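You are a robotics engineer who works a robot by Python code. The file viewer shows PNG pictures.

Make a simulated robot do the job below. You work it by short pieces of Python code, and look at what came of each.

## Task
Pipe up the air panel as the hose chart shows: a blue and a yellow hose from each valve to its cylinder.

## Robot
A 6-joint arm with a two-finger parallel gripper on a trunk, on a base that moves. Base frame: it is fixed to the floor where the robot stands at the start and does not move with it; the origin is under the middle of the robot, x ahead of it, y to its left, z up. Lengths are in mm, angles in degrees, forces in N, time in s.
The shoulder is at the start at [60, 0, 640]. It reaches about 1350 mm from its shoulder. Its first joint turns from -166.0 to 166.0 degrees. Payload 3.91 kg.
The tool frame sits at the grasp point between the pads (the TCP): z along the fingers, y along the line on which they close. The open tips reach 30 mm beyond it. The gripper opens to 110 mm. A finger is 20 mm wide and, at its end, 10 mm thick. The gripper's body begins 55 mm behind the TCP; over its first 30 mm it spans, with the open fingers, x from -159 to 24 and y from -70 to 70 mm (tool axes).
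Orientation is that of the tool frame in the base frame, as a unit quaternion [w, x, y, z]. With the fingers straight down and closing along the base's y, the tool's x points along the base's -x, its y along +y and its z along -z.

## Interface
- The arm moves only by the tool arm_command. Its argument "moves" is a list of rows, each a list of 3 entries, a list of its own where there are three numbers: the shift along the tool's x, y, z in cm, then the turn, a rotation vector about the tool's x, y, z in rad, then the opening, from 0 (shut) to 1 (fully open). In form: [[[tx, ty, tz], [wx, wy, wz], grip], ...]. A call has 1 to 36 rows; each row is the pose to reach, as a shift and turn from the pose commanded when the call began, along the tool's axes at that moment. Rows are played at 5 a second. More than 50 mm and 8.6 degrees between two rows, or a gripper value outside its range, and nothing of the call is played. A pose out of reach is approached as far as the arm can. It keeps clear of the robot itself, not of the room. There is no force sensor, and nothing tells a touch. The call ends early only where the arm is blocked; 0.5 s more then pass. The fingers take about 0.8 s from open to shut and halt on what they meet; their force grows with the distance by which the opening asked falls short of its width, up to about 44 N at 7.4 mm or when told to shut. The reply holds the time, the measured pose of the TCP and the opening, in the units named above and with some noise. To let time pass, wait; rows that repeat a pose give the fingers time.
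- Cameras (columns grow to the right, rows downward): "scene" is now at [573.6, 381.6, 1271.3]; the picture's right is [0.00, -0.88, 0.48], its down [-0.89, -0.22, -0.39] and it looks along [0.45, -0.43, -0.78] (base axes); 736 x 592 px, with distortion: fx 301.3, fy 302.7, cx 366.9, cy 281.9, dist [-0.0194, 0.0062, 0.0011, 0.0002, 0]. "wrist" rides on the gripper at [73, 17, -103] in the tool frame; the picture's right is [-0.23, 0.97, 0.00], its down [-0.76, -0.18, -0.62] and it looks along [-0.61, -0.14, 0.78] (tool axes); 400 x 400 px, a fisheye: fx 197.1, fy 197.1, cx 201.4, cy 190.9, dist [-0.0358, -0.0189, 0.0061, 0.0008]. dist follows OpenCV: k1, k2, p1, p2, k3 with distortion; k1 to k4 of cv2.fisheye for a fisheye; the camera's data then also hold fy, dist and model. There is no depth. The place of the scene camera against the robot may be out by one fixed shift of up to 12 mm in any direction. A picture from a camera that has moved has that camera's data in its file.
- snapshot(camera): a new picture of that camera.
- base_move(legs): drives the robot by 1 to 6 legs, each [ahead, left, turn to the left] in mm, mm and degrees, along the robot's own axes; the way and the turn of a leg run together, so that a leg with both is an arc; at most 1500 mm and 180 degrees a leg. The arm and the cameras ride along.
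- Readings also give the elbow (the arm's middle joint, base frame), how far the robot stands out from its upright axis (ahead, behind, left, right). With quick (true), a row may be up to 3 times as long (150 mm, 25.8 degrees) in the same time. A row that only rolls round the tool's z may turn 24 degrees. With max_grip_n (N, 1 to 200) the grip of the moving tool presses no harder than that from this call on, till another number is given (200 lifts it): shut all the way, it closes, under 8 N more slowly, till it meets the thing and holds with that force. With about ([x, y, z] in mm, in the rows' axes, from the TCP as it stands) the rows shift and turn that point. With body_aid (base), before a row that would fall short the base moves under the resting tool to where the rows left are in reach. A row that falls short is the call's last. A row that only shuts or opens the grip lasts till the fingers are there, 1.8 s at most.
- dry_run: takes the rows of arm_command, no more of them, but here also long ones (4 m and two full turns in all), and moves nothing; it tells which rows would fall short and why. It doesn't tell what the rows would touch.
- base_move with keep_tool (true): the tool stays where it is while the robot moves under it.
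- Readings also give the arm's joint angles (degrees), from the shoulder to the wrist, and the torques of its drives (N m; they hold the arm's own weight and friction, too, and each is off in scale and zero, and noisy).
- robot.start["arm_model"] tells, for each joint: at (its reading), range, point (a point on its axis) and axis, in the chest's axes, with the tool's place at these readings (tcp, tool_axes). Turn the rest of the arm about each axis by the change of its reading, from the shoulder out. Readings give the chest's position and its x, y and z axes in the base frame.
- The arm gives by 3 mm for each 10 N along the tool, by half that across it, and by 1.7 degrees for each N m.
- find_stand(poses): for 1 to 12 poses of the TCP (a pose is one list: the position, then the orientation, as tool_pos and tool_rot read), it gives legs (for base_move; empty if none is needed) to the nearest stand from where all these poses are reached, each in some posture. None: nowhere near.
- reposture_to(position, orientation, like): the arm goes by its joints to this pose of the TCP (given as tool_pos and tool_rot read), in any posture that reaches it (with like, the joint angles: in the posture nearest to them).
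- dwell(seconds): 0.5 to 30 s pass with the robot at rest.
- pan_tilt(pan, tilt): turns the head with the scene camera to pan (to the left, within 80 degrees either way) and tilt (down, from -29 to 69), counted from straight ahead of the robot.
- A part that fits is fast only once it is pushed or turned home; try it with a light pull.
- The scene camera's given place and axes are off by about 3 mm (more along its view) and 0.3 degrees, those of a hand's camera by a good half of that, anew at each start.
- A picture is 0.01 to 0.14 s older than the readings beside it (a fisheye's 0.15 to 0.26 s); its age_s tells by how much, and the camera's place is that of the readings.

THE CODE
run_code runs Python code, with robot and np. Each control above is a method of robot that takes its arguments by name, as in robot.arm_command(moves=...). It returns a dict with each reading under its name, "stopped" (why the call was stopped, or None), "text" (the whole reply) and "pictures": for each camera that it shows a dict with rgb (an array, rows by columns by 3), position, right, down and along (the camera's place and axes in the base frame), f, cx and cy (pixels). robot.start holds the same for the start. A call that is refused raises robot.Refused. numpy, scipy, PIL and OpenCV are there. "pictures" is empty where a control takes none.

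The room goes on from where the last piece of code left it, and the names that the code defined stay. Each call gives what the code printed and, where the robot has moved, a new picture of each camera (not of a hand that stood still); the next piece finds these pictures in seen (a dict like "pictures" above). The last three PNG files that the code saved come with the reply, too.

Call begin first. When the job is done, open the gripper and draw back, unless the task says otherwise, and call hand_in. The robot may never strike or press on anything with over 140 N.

Request:
begin()

```text
The code runs in /workdir/runs/start0.
t: 0.0
tool_pos: [420.3, 420.3, 1212.1]
tool_rot: [-0.001, 0.0, 1.0, 0.0]
finger_gap: 109.8
joint angles: [-49.5, -1.3, 0.0, 76.4, 0.0, 104.8, 49.5]
joint torques: [-0.93, -16.48, 0.05, -29.12, -0.03, -0.03, 0.0]
elbow: [82.1, 23.4, 1234.4]
robot x, y, heading: [-3.5, -0.1, -0.1]
stands out: [582.0, 305.0, 490.0, 305.0]
chest position: [62.0, 0.9, 638.9]
chest axes: [[1.0, 0.0, -0.0022], [0.0, 1.0, -0.0014], [0.0022, 0.0014, 1.0]]
head pan, tilt: [-28.8, -26.6]
at 0 s; pictures: scene, wrist
```

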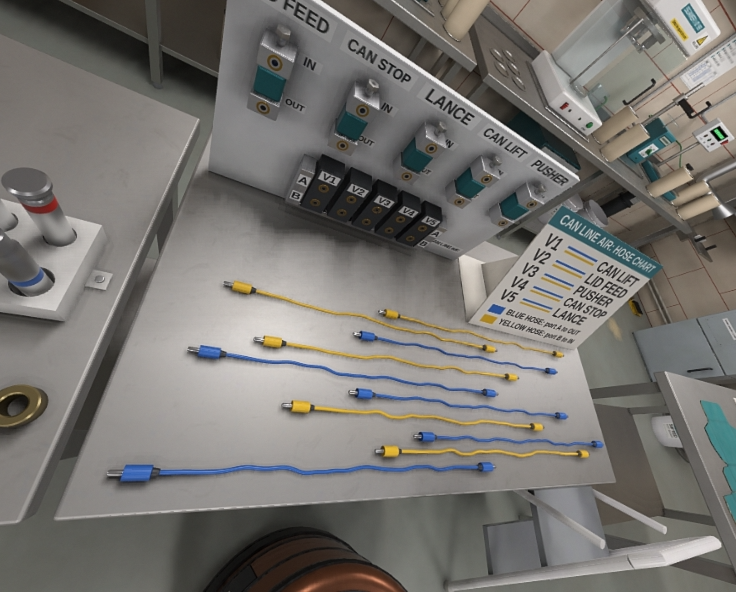

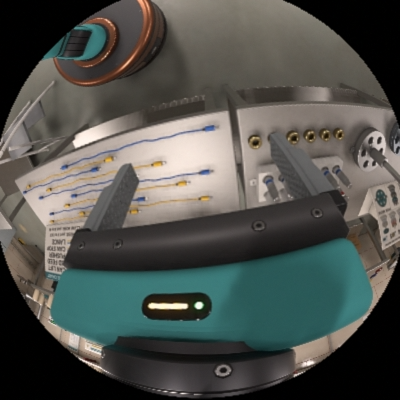

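```python
import numpy as np, cv2, json, time
from PIL import Image
s=robot.start
for k,v in s.items():
    if k=='pictures':
        for c,p in v.items():
            print(c,{a:(b if a!='rgb' else b.shape) for a,b in p.items()})
    else: print(k,v)
im=s['pictures']['scene']['rgb']
Image.fromarray(im).resize((736*2,592*2),Image.LANCZOS).save('a.png')
Image.fromarray(im[190:360,460:680]).resize((220*5,170*5),Image.LANCZOS).save('b.png')
print([m for m in dir(robot) if not m.startswith('_')])
```

```text
stopped None
text t: 0.0
tool_pos: [420.3, 420.3, 1212.1]
tool_rot: [-0.001, 0.0, 1.0, 0.0]
finger_gap: 109.8
joint angles: [-49.5, -1.3, 0.0, 76.4, 0.0, 104.8, 49.5]
joint torques: [-0.93, -16.48, 0.05, -29.12, -0.03, -0.03, 0.0]
elbow: [82.1, 23.4, 1234.4]
robot x, y, heading: [-3.5, -0.1, -0.1]
stands out: [582.0, 305.0, 490.0, 305.0]
chest position: [62.0, 0.9, 638.9]
chest axes: [[1.0, 0.0, -0.0022], [0.0, 1.0, -0.0014], [0.0022, 0.0014, 1.0]]
head pan, tilt: [-28.8, -26.6]
t 0.0
tool_pos [420.3, 420.3, 1212.1]
tool_rot [-0.001, 0.0, 1.0, 0.0]
finger_gap 109.8
joint angles [-49.5, -1.3, 0.0, 76.4, 0.0, 104.8, 49.5]
joint torques [-0.93, -16.48, 0.05, -29.12, -0.03, -0.03, 0.0]
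elbow [82.1, 23.4, 1234.4]
robot x, y, heading [-3.5, -0.1, -0.1]
stands out [582.0, 305.0, 490.0, 305.0]
chest position [62.0, 0.9, 638.9]
chest axes [[1.0, 0.0, -0.0022], [0.0, 1.0, -0.0014], [0.0022, 0.0014, 1.0]]
head pan, tilt [-28.8, -26.6]
scene {'position': array([ 573.6,  381.6, 1271.3]), 'right': array([ 5.000e-04, -8.763e-01,  4.818e-01]), 'down': array([-0.8944, -0.2159, -0.3918]), 'along': array([ 0.4473, -0.4307, -0.7838]), 'f': 301.3, 'cx': 366.9, 'cy': 281.9, 'fy': 302.7, 'dist': array([-0.0194,  0.0062,  0.0011,  0.0002,  0.    ]), 'model': 'radial', 'age_s': 0.032, 'rgb': (592, 736, 3)}
wrist {'position': array([ 349.7,  437.5, 1318.2]), 'right': array([ 2.271e-01,  9.738e-01, -9.000e-04]), 'down': array([ 0.762 , -0.1771,  0.623 ]), 'along': array([ 0.6066, -0.1421, -0.7822]), 'f': 197.1, 'cx': 201.4, 'cy': 190.9, 'fy': 197.1, 'dist': array([-0.0358, -0.0189,  0.0061,  0.0008]), 'model': 'fisheye', 'age_s': 0.193, 'rgb': (400, 400, 3)}
arm_model {'at': [-49.46, -1.27, 0.0, 76.42, -0.03, 104.78, 49.46], 'range': [[-164.0, 164.0], [-84.0, 118.0], [0.0, 0.0], [2.0, 147.0], [-164.0, 164.0], [-115.0, 115.0], [-172.0, 172.0]], 'point': [[-1.1, -0.7, -149.3], [-1.4, -0.9, 0.7], [-4.3, -4.1, 178.4], [18.9, 23.4, 594.4], [121.0, 142.9, 684.4], [354.6, 416.1, 780.6], [354.8, 416.3, 710.6]], 'axis': [[0.0022, 0.0014, -1.0], [-0.76, 0.65, -0.0007], [0.0, 0.0, 0.0], [-0.76, 0.65, -0.0007], [0.6277, 0.7342, 0.2586], [-0.7599, 0.6501, -0.0012], [0.0033, 0.002, -1.0]], 'slides': [False, False, False, False, False, False, False], 'tcp': [355.2, 416.5, 575.6], 'tool_axes': [[-1.0, 0.0001, -0.0033], [0.0001, 1.0, 0.002], [0.0033, 0.002, -1.0]]}
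['Refused', 'start']
at 0 s; pictures: a.png, b.png
```

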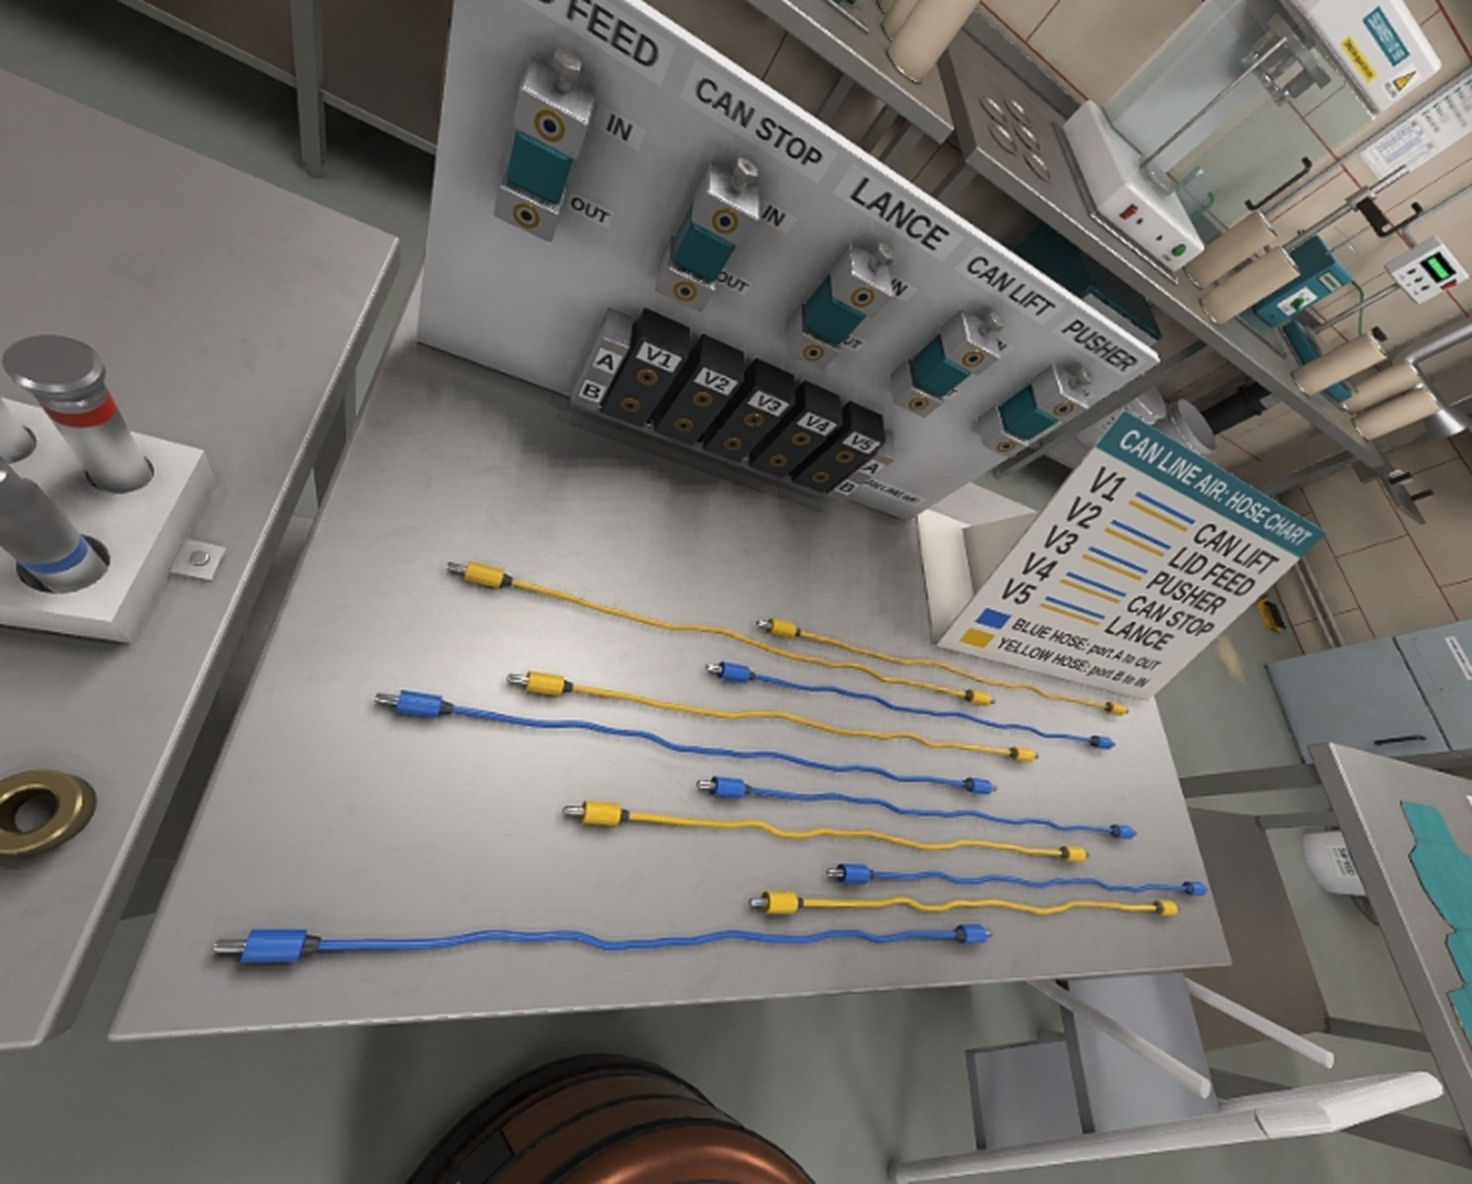

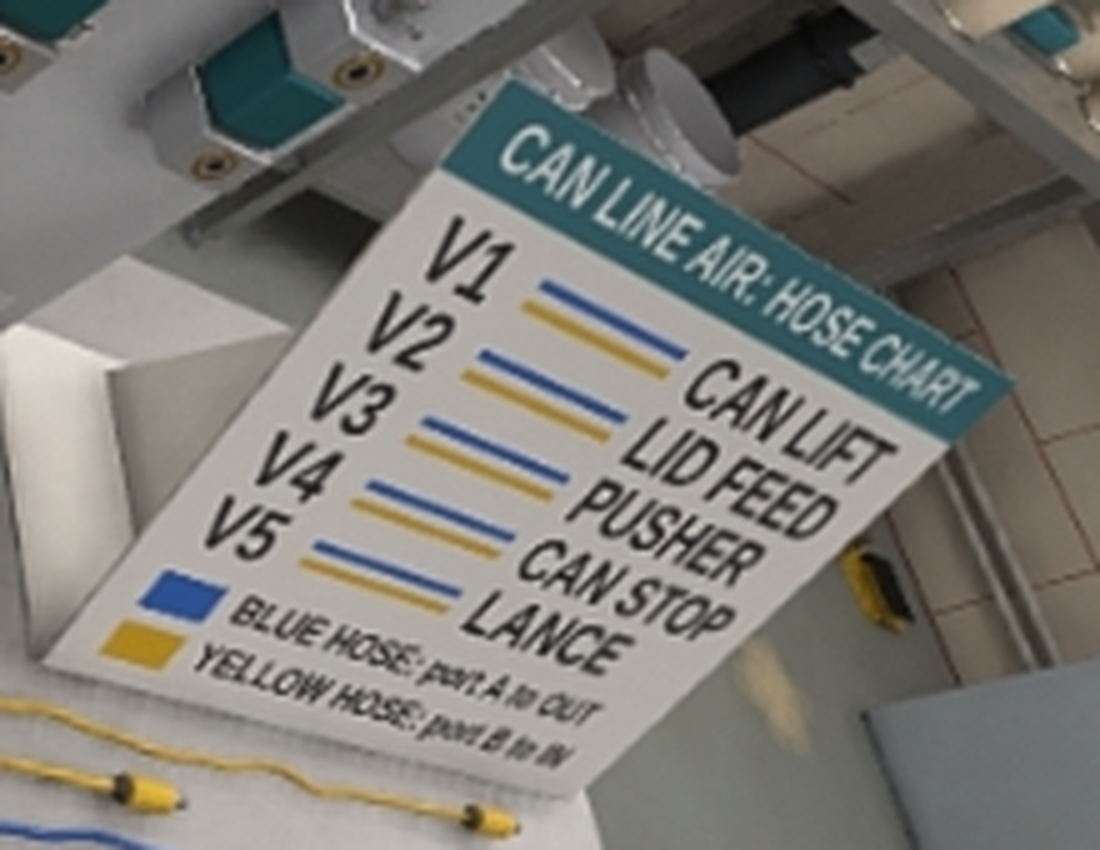

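```python
from scipy.spatial.transform import Rotation as Rot, Slerp
from scipy.optimize import least_squares
np.set_printoptions(precision=2,suppress=True,linewidth=160)
def camR(p): return np.array([p['right'],p['down'],p['along']],float).T
def Kmat(p): return np.array([[p['f'],0,p['cx']],[0,p.get('fy',p['f']),p['cy']],[0,0,1.]])
def proj(p,X):
    X=np.atleast_2d(np.array(X,float)); c=(X-p['position'])@camR(p)
    d=p['dist']
    if p['model']=='fisheye':
        r=np.hypot(c[:,0],c[:,1]); th=np.arctan2(r,c[:,2])
        td=th*(1+d[0]*th**2+d[1]*th**4+d[2]*th**6+d[3]*th**8)
        x=c[:,0]/np.maximum(r,1e-9)*td;y=c[:,1]/np.maximum(r,1e-9)*td
    else:
        a=c[:,0]/c[:,2];b=c[:,1]/c[:,2];r2=a*a+b*b
        k=1+d[0]*r2+d[1]*r2**2+d[4]*r2**3
        x=a*k+2*d[2]*a*b+d[3]*(r2+2*a*a);y=b*k+d[2]*(r2+2*b*b)+2*d[3]*a*b
    return np.stack([p['f']*x+p['cx'],p['fy']*y+p['cy']],1)
def rayc(p,uv):
    uv=np.atleast_2d(np.array(uv,float)); d=p['dist']
    x=(uv[:,0]-p['cx'])/p['f'];y=(uv[:,1]-p['cy'])/p['fy']
    if p['model']=='fisheye':
        td=np.hypot(x,y);th=td.copy()
        for i in range(20): th=td/(1+d[0]*th**2+d[1]*th**4+d[2]*th**6+d[3]*th**8)
        s_=np.sin(th)/np.maximum(td,1e-9)
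        c=np.stack([x*s_,y*s_,np.cos(th)],1)
    else:
        u=cv2.undistortPoints(uv.reshape(-1,1,2),Kmat(p),np.array(d)).reshape(-1,2)
        c=np.c_[u,np.ones(len(u))];c/=np.linalg.norm(c,axis=1)[:,None]
    return c
def ray(p,uv): return rayc(p,uv)@camR(p).T
def onplane(p,uv,n,d0):
    r=ray(p,uv);n=np.array(n,float);t=(d0-p['position']@n)/(r@n)
    return p['position']+r*t[:,None]
def onz(p,uv,z): return onplane(p,uv,[0,0,1],z)
def tri(obs):
    A=np.zeros((3,3));b=np.zeros(3)
    for p,uv in obs:
        r=ray(p,uv)[0];M=np.eye(3)-np.outer(r,r);A+=M;b+=M@p['position']
    X=np.linalg.solve(A,b)
    return X,[float(np.round(np.linalg.norm(proj(p,X)[0]-uv),1)) for p,uv in obs]
def crop(p,box,k,name,grid=0):
    im=p['rgb'] if isinstance(p,dict) else p
    x0,y0,x1,y1=box
    I=cv2.resize(np.ascontiguousarray(im[y0:y1,x0:x1]),None,fx=k,fy=k,interpolation=cv2.INTER_CUBIC)
    if grid:
        for x in range((x0//grid+1)*grid,x1,grid):
            X=int((x-x0+.5)*k);cv2.line(I,(X,0),(X,8),(255,0,0),1);cv2.putText(I,str(x),(X-10,20),0,0.4,(255,0,0),1)
        for y in range((y0//grid+1)*grid,y1,grid):
            Y=int((y-y0+.5)*k);cv2.line(I,(0,Y),(8,Y),(255,0,0),1);cv2.putText(I,str(y),(10,Y+4),0,0.4,(255,0,0),1)
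    if name: Image.fromarray(I).save(name)
    return I
S0=s['pictures']['scene'];W0=s['pictures']['wrist']
crop(W0,(0,80,400,280),4,'a.png',20)
print(tri([(S0,(138,473)),(W0,(210,128))]))
print(tri([(S0,(486,467)),(W0,(66,165))]))
```

```text
(array([533.81, 416.73, 817.19]), [1.0, 0.4])
(array([ 516.87, -111.88,  812.6 ]), [3.4, 1.6])
at 0 s; pictures: a.png
```

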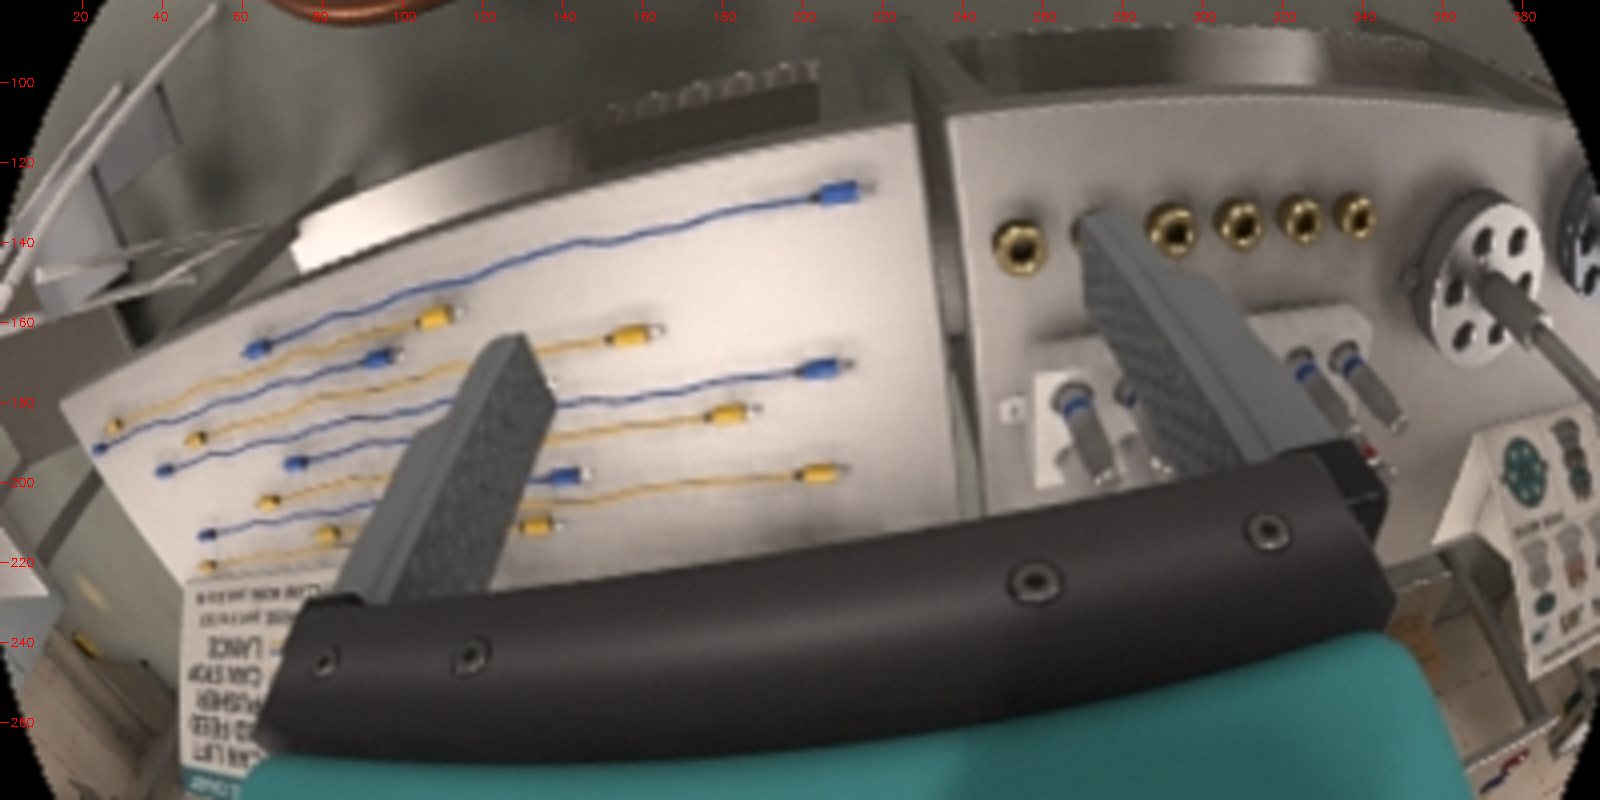

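```python
pl={'b1':[(275,945),(972,934)],'y1':[(780,902),(1166,908)],'b2':[(853,873),(1194,888)],'y2':[(600,812),(1073,854)],'b3':[(728,787),(1123,831)],
'b4':[(418,704),(980,786)],'y3':[(545,683),(1022,754)],'b5':[(734,672),(1102,742)],'y4':[(485,575),(979,697)],'y5':[(783,627),(1116,708)]}
for k,v in pl.items():
    P=onz(S0,(np.array(v)+.5)/2-.5,815);print(k,P[0],P[1],np.linalg.norm(P[0]-P[1]))
for n,v in dict(tabFL=(110,1038),tabFR=(1230,964),panL=(420,343),panR=(912,519),chartL=(937,645),chartR=(1150,698),chartback=(918,517)).items():
    print(n,onz(S0,np.array(v)/2,805))
```

```text
b1 [534.16 416.81 815.  ] [ 517.71 -117.54  815.  ] 534.5988108705376
y1 [548.38  89.71 815.  ] [ 528.88 -440.82  815.  ] 530.8851335185408
b2 [568.35  14.9  815.  ] [ 548.07 -513.01  815.  ] 528.3025796643126
y2 [608.43 241.4  815.  ] [ 584.61 -290.69  815.  ] 532.6187349234586
b3 [631.23 136.61 815.  ] [ 609.64 -394.95  815.  ] 532.000595066002
b4 [670.55 374.26 815.  ] [ 647.84 -161.11  815.  ] 535.8462689821324
y3 [695.97 292.74 815.  ] [ 685.83 -238.77  815.  ] 531.6028587956018
b5 [727.63 131.11 815.  ] [ 712.54 -399.27  815.  ] 530.5987291339973
y4 [772.3  349.02 815.  ] [ 743.65 -184.08  815.  ] 533.8751853521206
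y5 [779.68  77.25 815.  ] [ 761.17 -451.78  815.  ] 529.3550968185777
tabFL [[497.31 474.36 805.  ]]
tabFR [[ 465.18 -563.52  805.  ]]
panL [[979.16 438.46 805.  ]]
panR [[ 965.12 -132.15  805.  ]]
chartL [[ 800.23 -141.56  805.  ]]
chartR [[ 789.75 -565.97  805.  ]]
chartback [[ 971.37 -143.54  805.  ]]
at 0 s; pictures: none, as the robot has not moved
```

```python
def q2R(q): return Rot.from_quat([q[1],q[2],q[3],q[0]]).as_matrix()
def R2q(R):
    q=Rot.from_matrix(R).as_quat();return [float(q[3]),float(q[0]),float(q[1]),float(q[2])]
st={'r':robot.start,'grip':1.0}
def upd(r):
    st['r']=r;return r
def pose():
    r=st['r'];return np.array(r['tool_pos'],float),q2R(r['tool_rot'])
def mkrows(wps,P0,R0,step=40,astep=7.5):
    rows=[];Pa,Ra=P0,R0
    for P,R,g in wps:
        P=np.array(P,float)
        rv=Rot.from_matrix(Ra.T@R).as_rotvec()
        n=int(max(1,np.ceil(np.linalg.norm(P-Pa)/step),np.ceil(np.degrees(np.linalg.norm(rv))/astep)))
        for i in range(1,n+1):
            rows.append((Pa+(P-Pa)*i/n,Ra@Rot.from_rotvec(rv*i/n).as_matrix(),g))
        Pa,Ra=P,R
    return rows
def rel(rows,P0,R0):
    return [[(R0.T@(P-P0)/10).tolist(),Rot.from_matrix(R0.T@R).as_rotvec().tolist(),float(g)] for P,R,g in rows]
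P,R=pose()
r=upd(robot.arm_command(moves=rel(mkrows([(P+[0,-40,0],R,1)],P,R),P,R)))
print(r['text']);print({k:(v['position'],v['along']) for k,v in r['pictures'].items()})
```

```text
t: 1.6
tool_pos: [418.5, 376.7, 1214.4]
tool_rot: [-0.001, 0.0, 1.0, -0.001]
finger_gap: 109.8
joint angles: [-46.6, -4.3, 0.0, 79.3, 0.0, 105.0, 46.6]
joint torques: [-0.72, -15.06, -0.71, -28.82, 0.0, -0.09, -0.02]
elbow: [59.3, -0.4, 1232.9]
joints allow a turn about the tool's z of: [110.0, -200.0]
robot x, y, heading: [-3.5, -0.1, -0.1]
stands out: [580.0, 305.0, 447.0, 305.0]
chest position: [61.8, 0.7, 639.0]
chest axes: [[1.0, 0.0, -0.0019], [0.0, 1.0, -0.0011], [0.0019, 0.0011, 1.0]]
head pan, tilt: [-28.8, -26.6]
{}
at 2 s; pictures: scene, wrist
```

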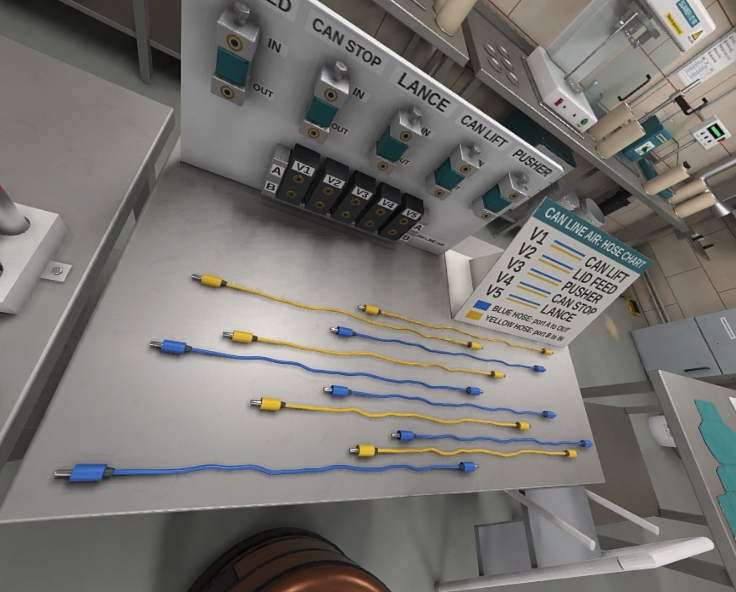

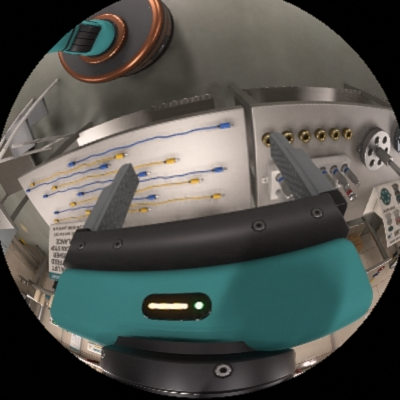

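```python
def camtool(p,r):
    P=np.array(r['tool_pos']);R=q2R(r['tool_rot'])
    return R.T@(p['position']-P),R.T@camR(p)
for c in ['scene','wrist']:
    print(c,*camtool(s['pictures'][c],s));print(c,*camtool(seen[c],r))
r2=robot.dwell(seconds=1);print(r2['text'])
r3=robot.snapshot(camera='scene');print(r3['text'],r3.keys());print(*camtool(r3['pictures']['scene'],r3))
upd(r3)
```

```text
scene [-153.18  -38.7   -59.51] [[ 0.    0.89 -0.45]
 [-0.88 -0.22 -0.43]
 [-0.48  0.39  0.78]]
scene [-153.18  -37.92  -59.53] [[ 0.    0.89 -0.45]
 [-0.88 -0.22 -0.43]
 [-0.48  0.39  0.78]]
wrist [  70.81   17.2  -105.96] [[-0.23 -0.76 -0.61]
 [ 0.97 -0.18 -0.14]
 [ 0.   -0.62  0.78]]
wrist [  71.61   16.79 -103.99] [[-0.23 -0.76 -0.61]
 [ 0.97 -0.18 -0.14]
 [ 0.   -0.62  0.78]]
t: 2.6
tool_pos: [418.8, 377.0, 1214.1]
tool_rot: [-0.001, 0.0, 1.0, -0.001]
finger_gap: 109.8
joint angles: [-46.6, -4.3, 0.0, 79.3, 0.0, 105.0, 46.6]
joint torques: [-0.7, -14.82, 0.13, -28.47, -0.08, -0.15, 0.06]
elbow: [59.3, -0.4, 1232.9]
robot x, y, heading: [-3.5, -0.1, -0.1]
stands out: [580.0, 305.0, 448.0, 305.0]
chest position: [61.9, 0.7, 639.0]
chest axes: [[1.0, 0.0, -0.0021], [0.0, 1.0, -0.0012], [0.0021, 0.0012, 1.0]]
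head pan, tilt: [-28.8, -26.6]
taken dict_keys(['stopped', 'text', 'taken', 'pictures'])
Traceback (most recent call last):
  File "code5", line 8, in <module>
    r3=robot.snapshot(camera='scene');print(r3['text'],r3.keys());print(*camtool(r3['pictures']['scene'],r3))
                                                                         ~~~~~~~^^^^^^^^^^^^^^^^^^^^^^^^^^^^
  File "code5", line 3, in camtool
    P=np.array(r['tool_pos']);R=q2R(r['tool_rot'])
               ~^^^^^^^^^^^^
KeyError: 'tool_pos'
at 3 s; pictures: scene, wrist
```

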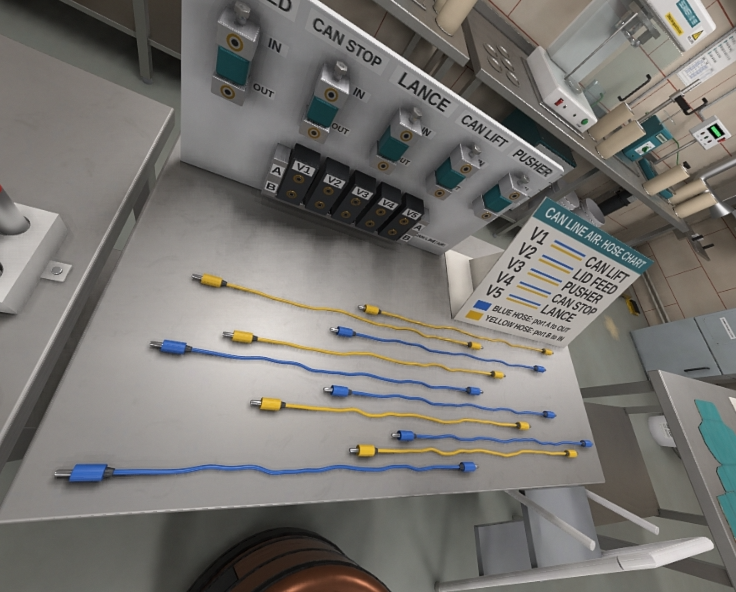

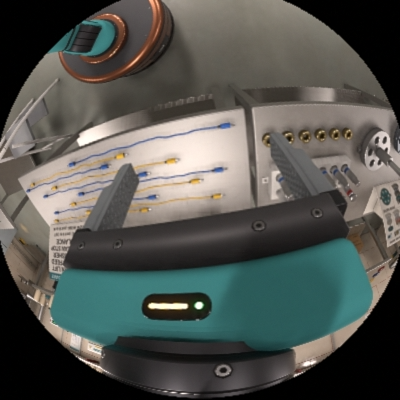

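```python
upd(r2)
r=upd(robot.pan_tilt(pan=0,tilt=69));print(r['text']);print(r['pictures'].keys())
r3=robot.snapshot(camera='scene');print(*camtool(r3['pictures']['scene'],r))
for i in range(3):
    r=upd(robot.dwell(seconds=0.5))
    r3=robot.snapshot(camera='wrist');print(r['tool_pos'],r['tool_rot'],r3['pictures']['wrist']['position'],camtool(r3['pictures']['wrist'],r)[0])
```

```text
t: 4.2
tool_pos: [418.8, 377.0, 1214.1]
tool_rot: [-0.001, 0.0, 1.0, -0.001]
finger_gap: 109.8
joint angles: [-46.6, -4.3, 0.0, 79.3, 0.0, 105.0, 46.6]
joint torques: [-1.14, -15.17, 0.61, -27.81, -0.1, 0.06, -0.03]
elbow: [59.3, -0.4, 1232.9]
robot x, y, heading: [-3.5, -0.1, -0.1]
stands out: [530.0, 305.0, 448.0, 305.0]
chest position: [61.9, 0.7, 639.0]
chest axes: [[1.0, 0.0, -0.0021], [0.0, 1.0, -0.0012], [0.0021, 0.0012, 1.0]]
head pan, tilt: [-11.9, 29.4]
cut short: leg 1
dict_keys([])
[-56.84 -20.06 -30.67] [[ 0.    0.87  0.49]
 [-0.98  0.1  -0.18]
 [-0.21 -0.48  0.85]]
[418.8, 377.0, 1214.1] [-0.001, 0.0, 1.0, -0.001] [ 347.4  394.1 1318.3] [  71.61   16.89 -104.09]
[418.8, 377.0, 1214.1] [-0.001, 0.0, 1.0, -0.001] [ 347.4  394.1 1318.2] [  71.61   16.89 -103.99]
[418.8, 377.0, 1214.1] [-0.001, 0.0, 1.0, -0.001] [ 347.4  394.1 1318.2] [  71.61   16.89 -103.99]
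at 6 s; pictures: scene, wrist
```

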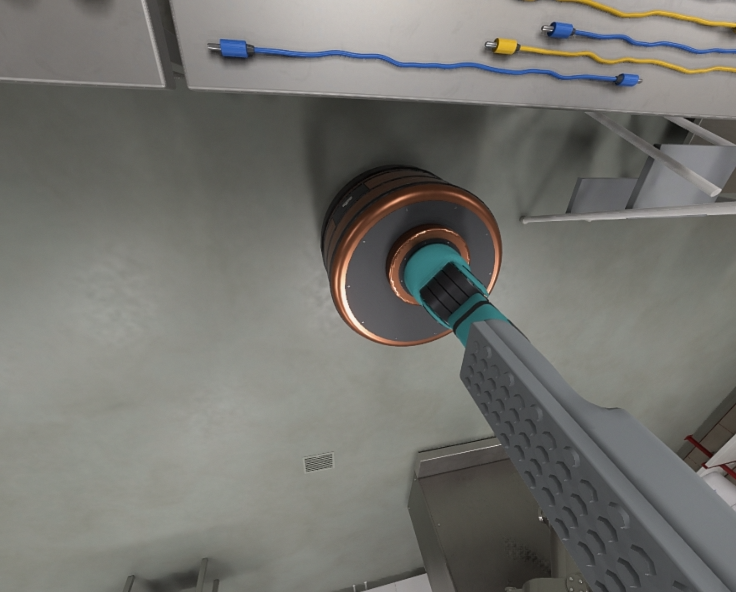

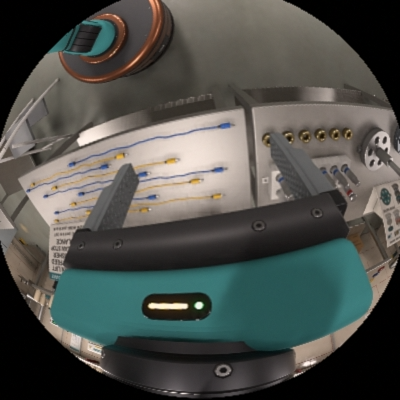

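```python
r=upd(robot.pan_tilt(pan=0,tilt=0));print(r['text'])
r3=robot.snapshot(camera='scene');print(*camtool(r3['pictures']['scene'],r))
am=robot.start['arm_model']
def fk(q):
    T=np.eye(4)
    for i in range(7):
        ax=np.array(am['axis'][i],float)
        if np.linalg.norm(ax)<.5: continue
        ax/=np.linalg.norm(ax);Rr=Rot.from_rotvec(ax*np.radians(q[i]-am['at'][i])).as_matrix();p=np.array(am['point'][i])
        A=np.eye(4);A[:3,:3]=Rr;A[:3,3]=p-Rr@p;T=T@A
    U,_,Vt=np.linalg.svd(np.array(am['tool_axes']).T)
    return T[:3,:3]@np.array(am['tcp'])+T[:3,3],T[:3,:3]@U@Vt
def chest(r=None):
    r=r or st['r'];return np.array(r['chest position']),np.array(r['chest axes']).T
def ik(P,R,q0=None,ch=None):
    cp,cR=ch or chest();q0=np.array(q0 if q0 is not None else st['r']['joint angles'],float)
    Pl=cR.T@(np.array(P)-cp);Rl=cR.T@R;idx=[0,1,3,4,5,6]
    def f(x):
        q=np.zeros(7);q[idx]=x;p,r_=fk(q)
        return np.r_[p-Pl,300*Rot.from_matrix(Rl.T@r_).as_rotvec()]
    o=least_squares(f,q0[idx],method='lm');q=np.zeros(7);q[idx]=o.x
    return q,float(np.linalg.norm(o.fun))
p_,R_=fk(r['joint angles']);cp,cR=chest();print(cp+cR@p_,r['tool_pos'])
def RT(az,phi,roll=0):
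    # plug axis horizontal at azimuth az; fingers phi below it; tool +x on the plug-tip side
    a=np.radians(az);f=np.radians(phi)
    d=np.array([np.cos(a),np.sin(a),0]);u=np.array([0,0,1.])
    z=d*np.cos(f)-u*np.sin(f);x=d*np.sin(f)+u*np.cos(f)
    return Rot.from_rotvec(d*np.radians(roll)).as_matrix()@np.array([x,np.cross(z,x),z]).T
for by in [-300,0,600,700]:
    ch=(np.array([62,by,639.]),np.eye(3))
    for P in [(890,270,860),(890,80,860),(920,390,1080),(920,-90,1080)]:
        print(by,P,*ik(P,RT(-1.7,65),[0,30,0,80,0,60,170 if by<=0 else -170],ch))
```

```text
t: 7.1
tool_pos: [418.8, 377.0, 1214.1]
tool_rot: [-0.001, 0.0, 1.0, -0.001]
finger_gap: 109.8
joint angles: [-46.6, -4.3, 0.0, 79.3, 0.0, 105.0, 46.6]
joint torques: [-0.33, -14.45, 0.27, -27.78, -0.01, -0.05, -0.06]
elbow: [59.3, -0.4, 1232.9]
robot x, y, heading: [-3.5, -0.1, -0.1]
stands out: [546.0, 305.0, 448.0, 305.0]
chest position: [61.9, 0.7, 639.0]
chest axes: [[1.0, 0.0, -0.0021], [0.0, 1.0, -0.0012], [0.0021, 0.0012, 1.0]]
head pan, tilt: [0.0, -0.1]
[-110.24    0.64  -27.62] [[ 0.  1. -0.]
 [-1.  0. -0.]
 [-0.  0.  1.]]
[ 416.56  376.21 1215.62] [418.8, 377.0, 1214.1]
-300 (890, 270, 860) [-37.66  36.77   0.    62.59 -17.64  62.11 225.1 ] 3.683621735332543e-13
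-300 (890, 80, 860) [-27.31  25.71   0.    80.67 -14.99  52.53 215.93] 3.2735230077861927e-13
-300 (920, 390, 1080) [-41.94  54.44   0.     9.29 -17.24  91.32 218.56] 56.92943621098446
-300 (920, -90, 1080) [-15.47  21.63   0.    63.75  -7.63  70.9  198.14] 4.593990391908807e-13
0 (890, 270, 860) [-20.23  21.38   0.    87.25 -12.16  48.76 208.11] 1.993467444677567e-13
0 (890, 80, 860) [ -6.44  17.21   0.    93.28  -4.95  44.98 190.87] 5.54999919393505e-13
0 (920, 390, 1080) [-26.99  29.95   0.    50.83 -12.02  77.39 209.04] 2.6246974990197016e-13
0 (920, -90, 1080) [  6.32  18.85   0.    67.76   2.    68.59 175.05] 1.8611869114834064e-13
600 (890, 270, 860) [  23.67   23.24    0.     84.37   11.81   49.7  -207.84] 7.27351793414292e-13
600 (890, 80, 860) [  34.75   32.82    0.     69.11   15.66   57.78 -219.08] 4.0499289212209485e-13
600 (920, 390, 1080) [  14.88   21.38    0.     64.06    5.76   70.34 -193.97] 3.506761588847737e-13
600 (920, -90, 1080) [  41.58   54.24    0.      9.29   15.82   90.81 -215.33] 53.67593870219081
700 (890, 270, 860) [  29.81   27.72    0.     77.4    14.19   53.45 -214.44] 4.572864808147055e-13
700 (890, 80, 860) [  39.64   40.04    0.     56.74   16.64   64.06 -222.74] 5.729076245893212e-13
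700 (920, 390, 1080) [  21.55   25.15    0.     58.34    8.51   73.09 -200.65] 2.842195769369282e-13
700 (920, -90, 1080) [  45.48   55.83    0.      9.29   17.23   84.97 -219.18] 102.78145355946117
at 7 s; pictures: scene, wrist
```

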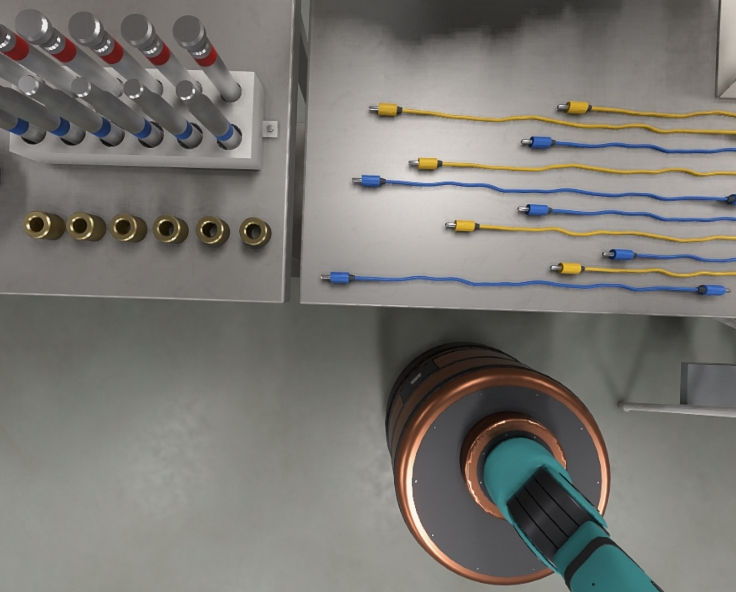

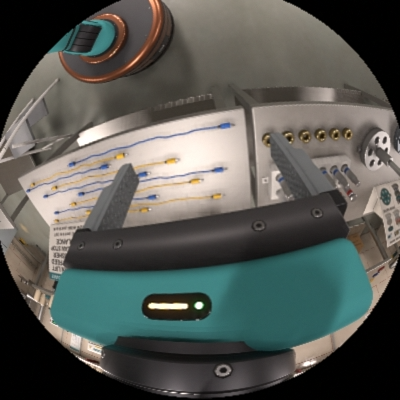

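```python
log=[]
def move(wps,step=40,astep=7.5,base=None,**kw):
    """wps: list of (P,R[,grip]); rows are relative to the tracked commanded pose"""
    W=[]
    for w in wps:
        if len(w)>2 and w[2] is not None: st['grip']=w[2]
        W.append((np.array(w[0],float),w[1],st['grip']))
    P0,R0=base or st.get('cmd') or pose()
    rows=mkrows(W,P0,R0,step,astep)
    while rows:
        ch,rows=rows[:36],rows[36:]
        r=upd(robot.arm_command(moves=rel(ch,P0,R0),**kw))
        P0,R0=ch[-1][0],ch[-1][1];st['cmd']=(P0,R0)
        Pm,Rm=pose();e=Pm-P0;ea=np.degrees(Rot.from_matrix(Rm@R0.T).as_rotvec())
        log.append((P0,R0,r))
        extra=[l for l in r['text'].split('\n') if l.split(':')[0] not in KN]
        if r['stopped'] or extra:
            print('STOP',r['stopped'],extra,'err',e,ea);st['cmd']=None;return False
    st['err']=(e,ea)
    return True
KN=['t','tool_pos','tool_rot','finger_gap','joint angles','joint torques','elbow',"joints allow a turn about the tool's z of",'robot x, y, heading','stands out','chest position','chest axes','head pan, tilt']
shots={}
def snap(cam,name=None):
    p=robot.snapshot(camera=cam)['pictures'][cam];p['P'],p['R']=pose();p['q']=st['r']['joint angles'];p['head']=st['r']['head pan, tilt'];p['cam']=cam;p['base']=st['r']['robot x, y, heading']
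    if name: shots[name]=p
    return p
def look(az,down):
    a=np.radians(az);f=np.radians(down);d=np.array([np.cos(a),np.sin(a),0]);u=np.array([0,0,1.])
    z=d*np.cos(f)-u*np.sin(f);x=-(d*np.sin(f)+u*np.cos(f))
    return np.array([x,np.cross(z,x),z]).T
def stat():
    r=st['r'];print('t',r['t'],'P',r['tool_pos'],'gap',r['finger_gap'],'q',r['joint angles'],'err',*st.get('err',()))
for P,R in [((640,330,1030),look(0,20)),((640,150,1000),look(0,20)),((640,-30,1030),look(0,20))]: print(*ik(P,R))
st['cmd']=(np.array([420.3,380.3,1212.1]),look(0,90))
ok=move([((560,350,1150),look(0,55)),((640,330,1030),look(0,20))]);stat()
robot.dwell(seconds=.5)
for c in ['scene','wrist']:
    p=snap(c,c[0]+'1');print(camtool(p,st['r'])[0])
```

```text
[-40.5   -6.77   0.   115.68 -81.44  38.11  95.44] 3.950437213326866e-13
[-21.25 -15.34   0.   126.4  -89.23  19.92  96.75] 2.3129694553394175e-13
[  4.37 -18.97   0.   125.91  52.86   5.15 -54.26] 5.980746203020644e-13
t 9.7 P [638.2, 328.2, 1030.8] gap 109.8 q [-40.4, -7.3, 0.0, 115.9, -80.9, 38.0, 94.6] err [-1.8 -1.8  0.8] [-0.13  0.2   0.19]
[-110.2    -0.4   -27.45]
[  70.9    17.27 -103.31]
at 10 s; pictures: scene, wrist
```

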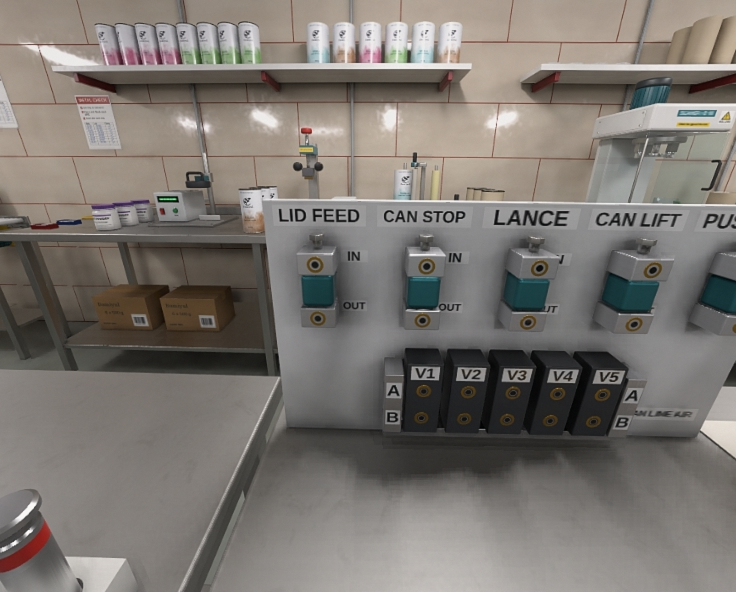

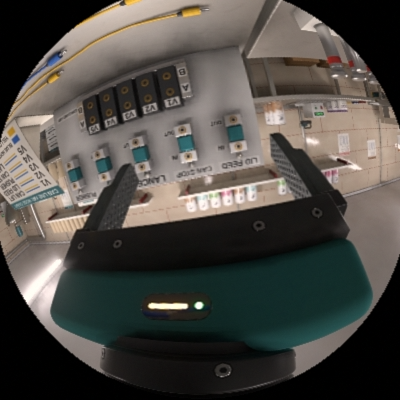

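```python
for i,(P,R) in enumerate([((750,300,930),look(0,22)),((750,160,930),look(0,30)),((730,10,950),look(0,35))]):
    print(*ik(P,R))
    if not move([(P,R)]): break
    upd(robot.dwell(seconds=.5));stat()
    for c in ['scene','wrist']:
        p=snap(c,c[0]+str(i+2));print(camtool(p,st['r'])[0])
    Image.fromarray(shots['s'+str(i+2)]['rgb']).resize((1472,1184),Image.BICUBIC).save(f'{i}.png')
```

```text
[-31.04   3.33   0.   115.34 -96.25  28.76 109.81] 5.147242762892393e-13
t 12.4 P [749.7, 297.6, 930.6] gap 109.8 q [-31.0, 2.7, 0.0, 115.7, -96.3, 28.7, 109.5] err [-0.3 -2.5  0.6] [-0.32  0.02  0.06]
[-109.98    0.76  -29.47]
[  70.86   16.98 -104.54]
[-17.43  -2.1    0.   118.37 -72.5   15.8   80.76] 9.520482747809136e-13
t 14.3 P [748.4, 157.1, 930.7] gap 109.8 q [-17.2, -2.5, 0.0, 118.6, -71.8, 15.5, 80.1] err [-1.2 -2.9  1.2] [ 0.3  -0.    0.17]
[-110.14    1.15  -28.02]
[  72.08   18.84 -103.56]
[ -1.24  -6.56   0.   119.04  -4.8   12.54   5.35] 5.61570633633147e-13
t 16.2 P [729.7, 6.6, 950.7] gap 109.8 q [-0.8, -6.8, 0.0, 119.1, -2.7, 12.4, 2.9] err [-0.4 -2.9  0.6] [-0.16 -0.28  0.3 ]
[-110.74    0.96  -27.7 ]
[  70.     17.74 -103.37]
at 16 s; pictures: scene, wrist, 0.png, 1.png, 2.png
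```

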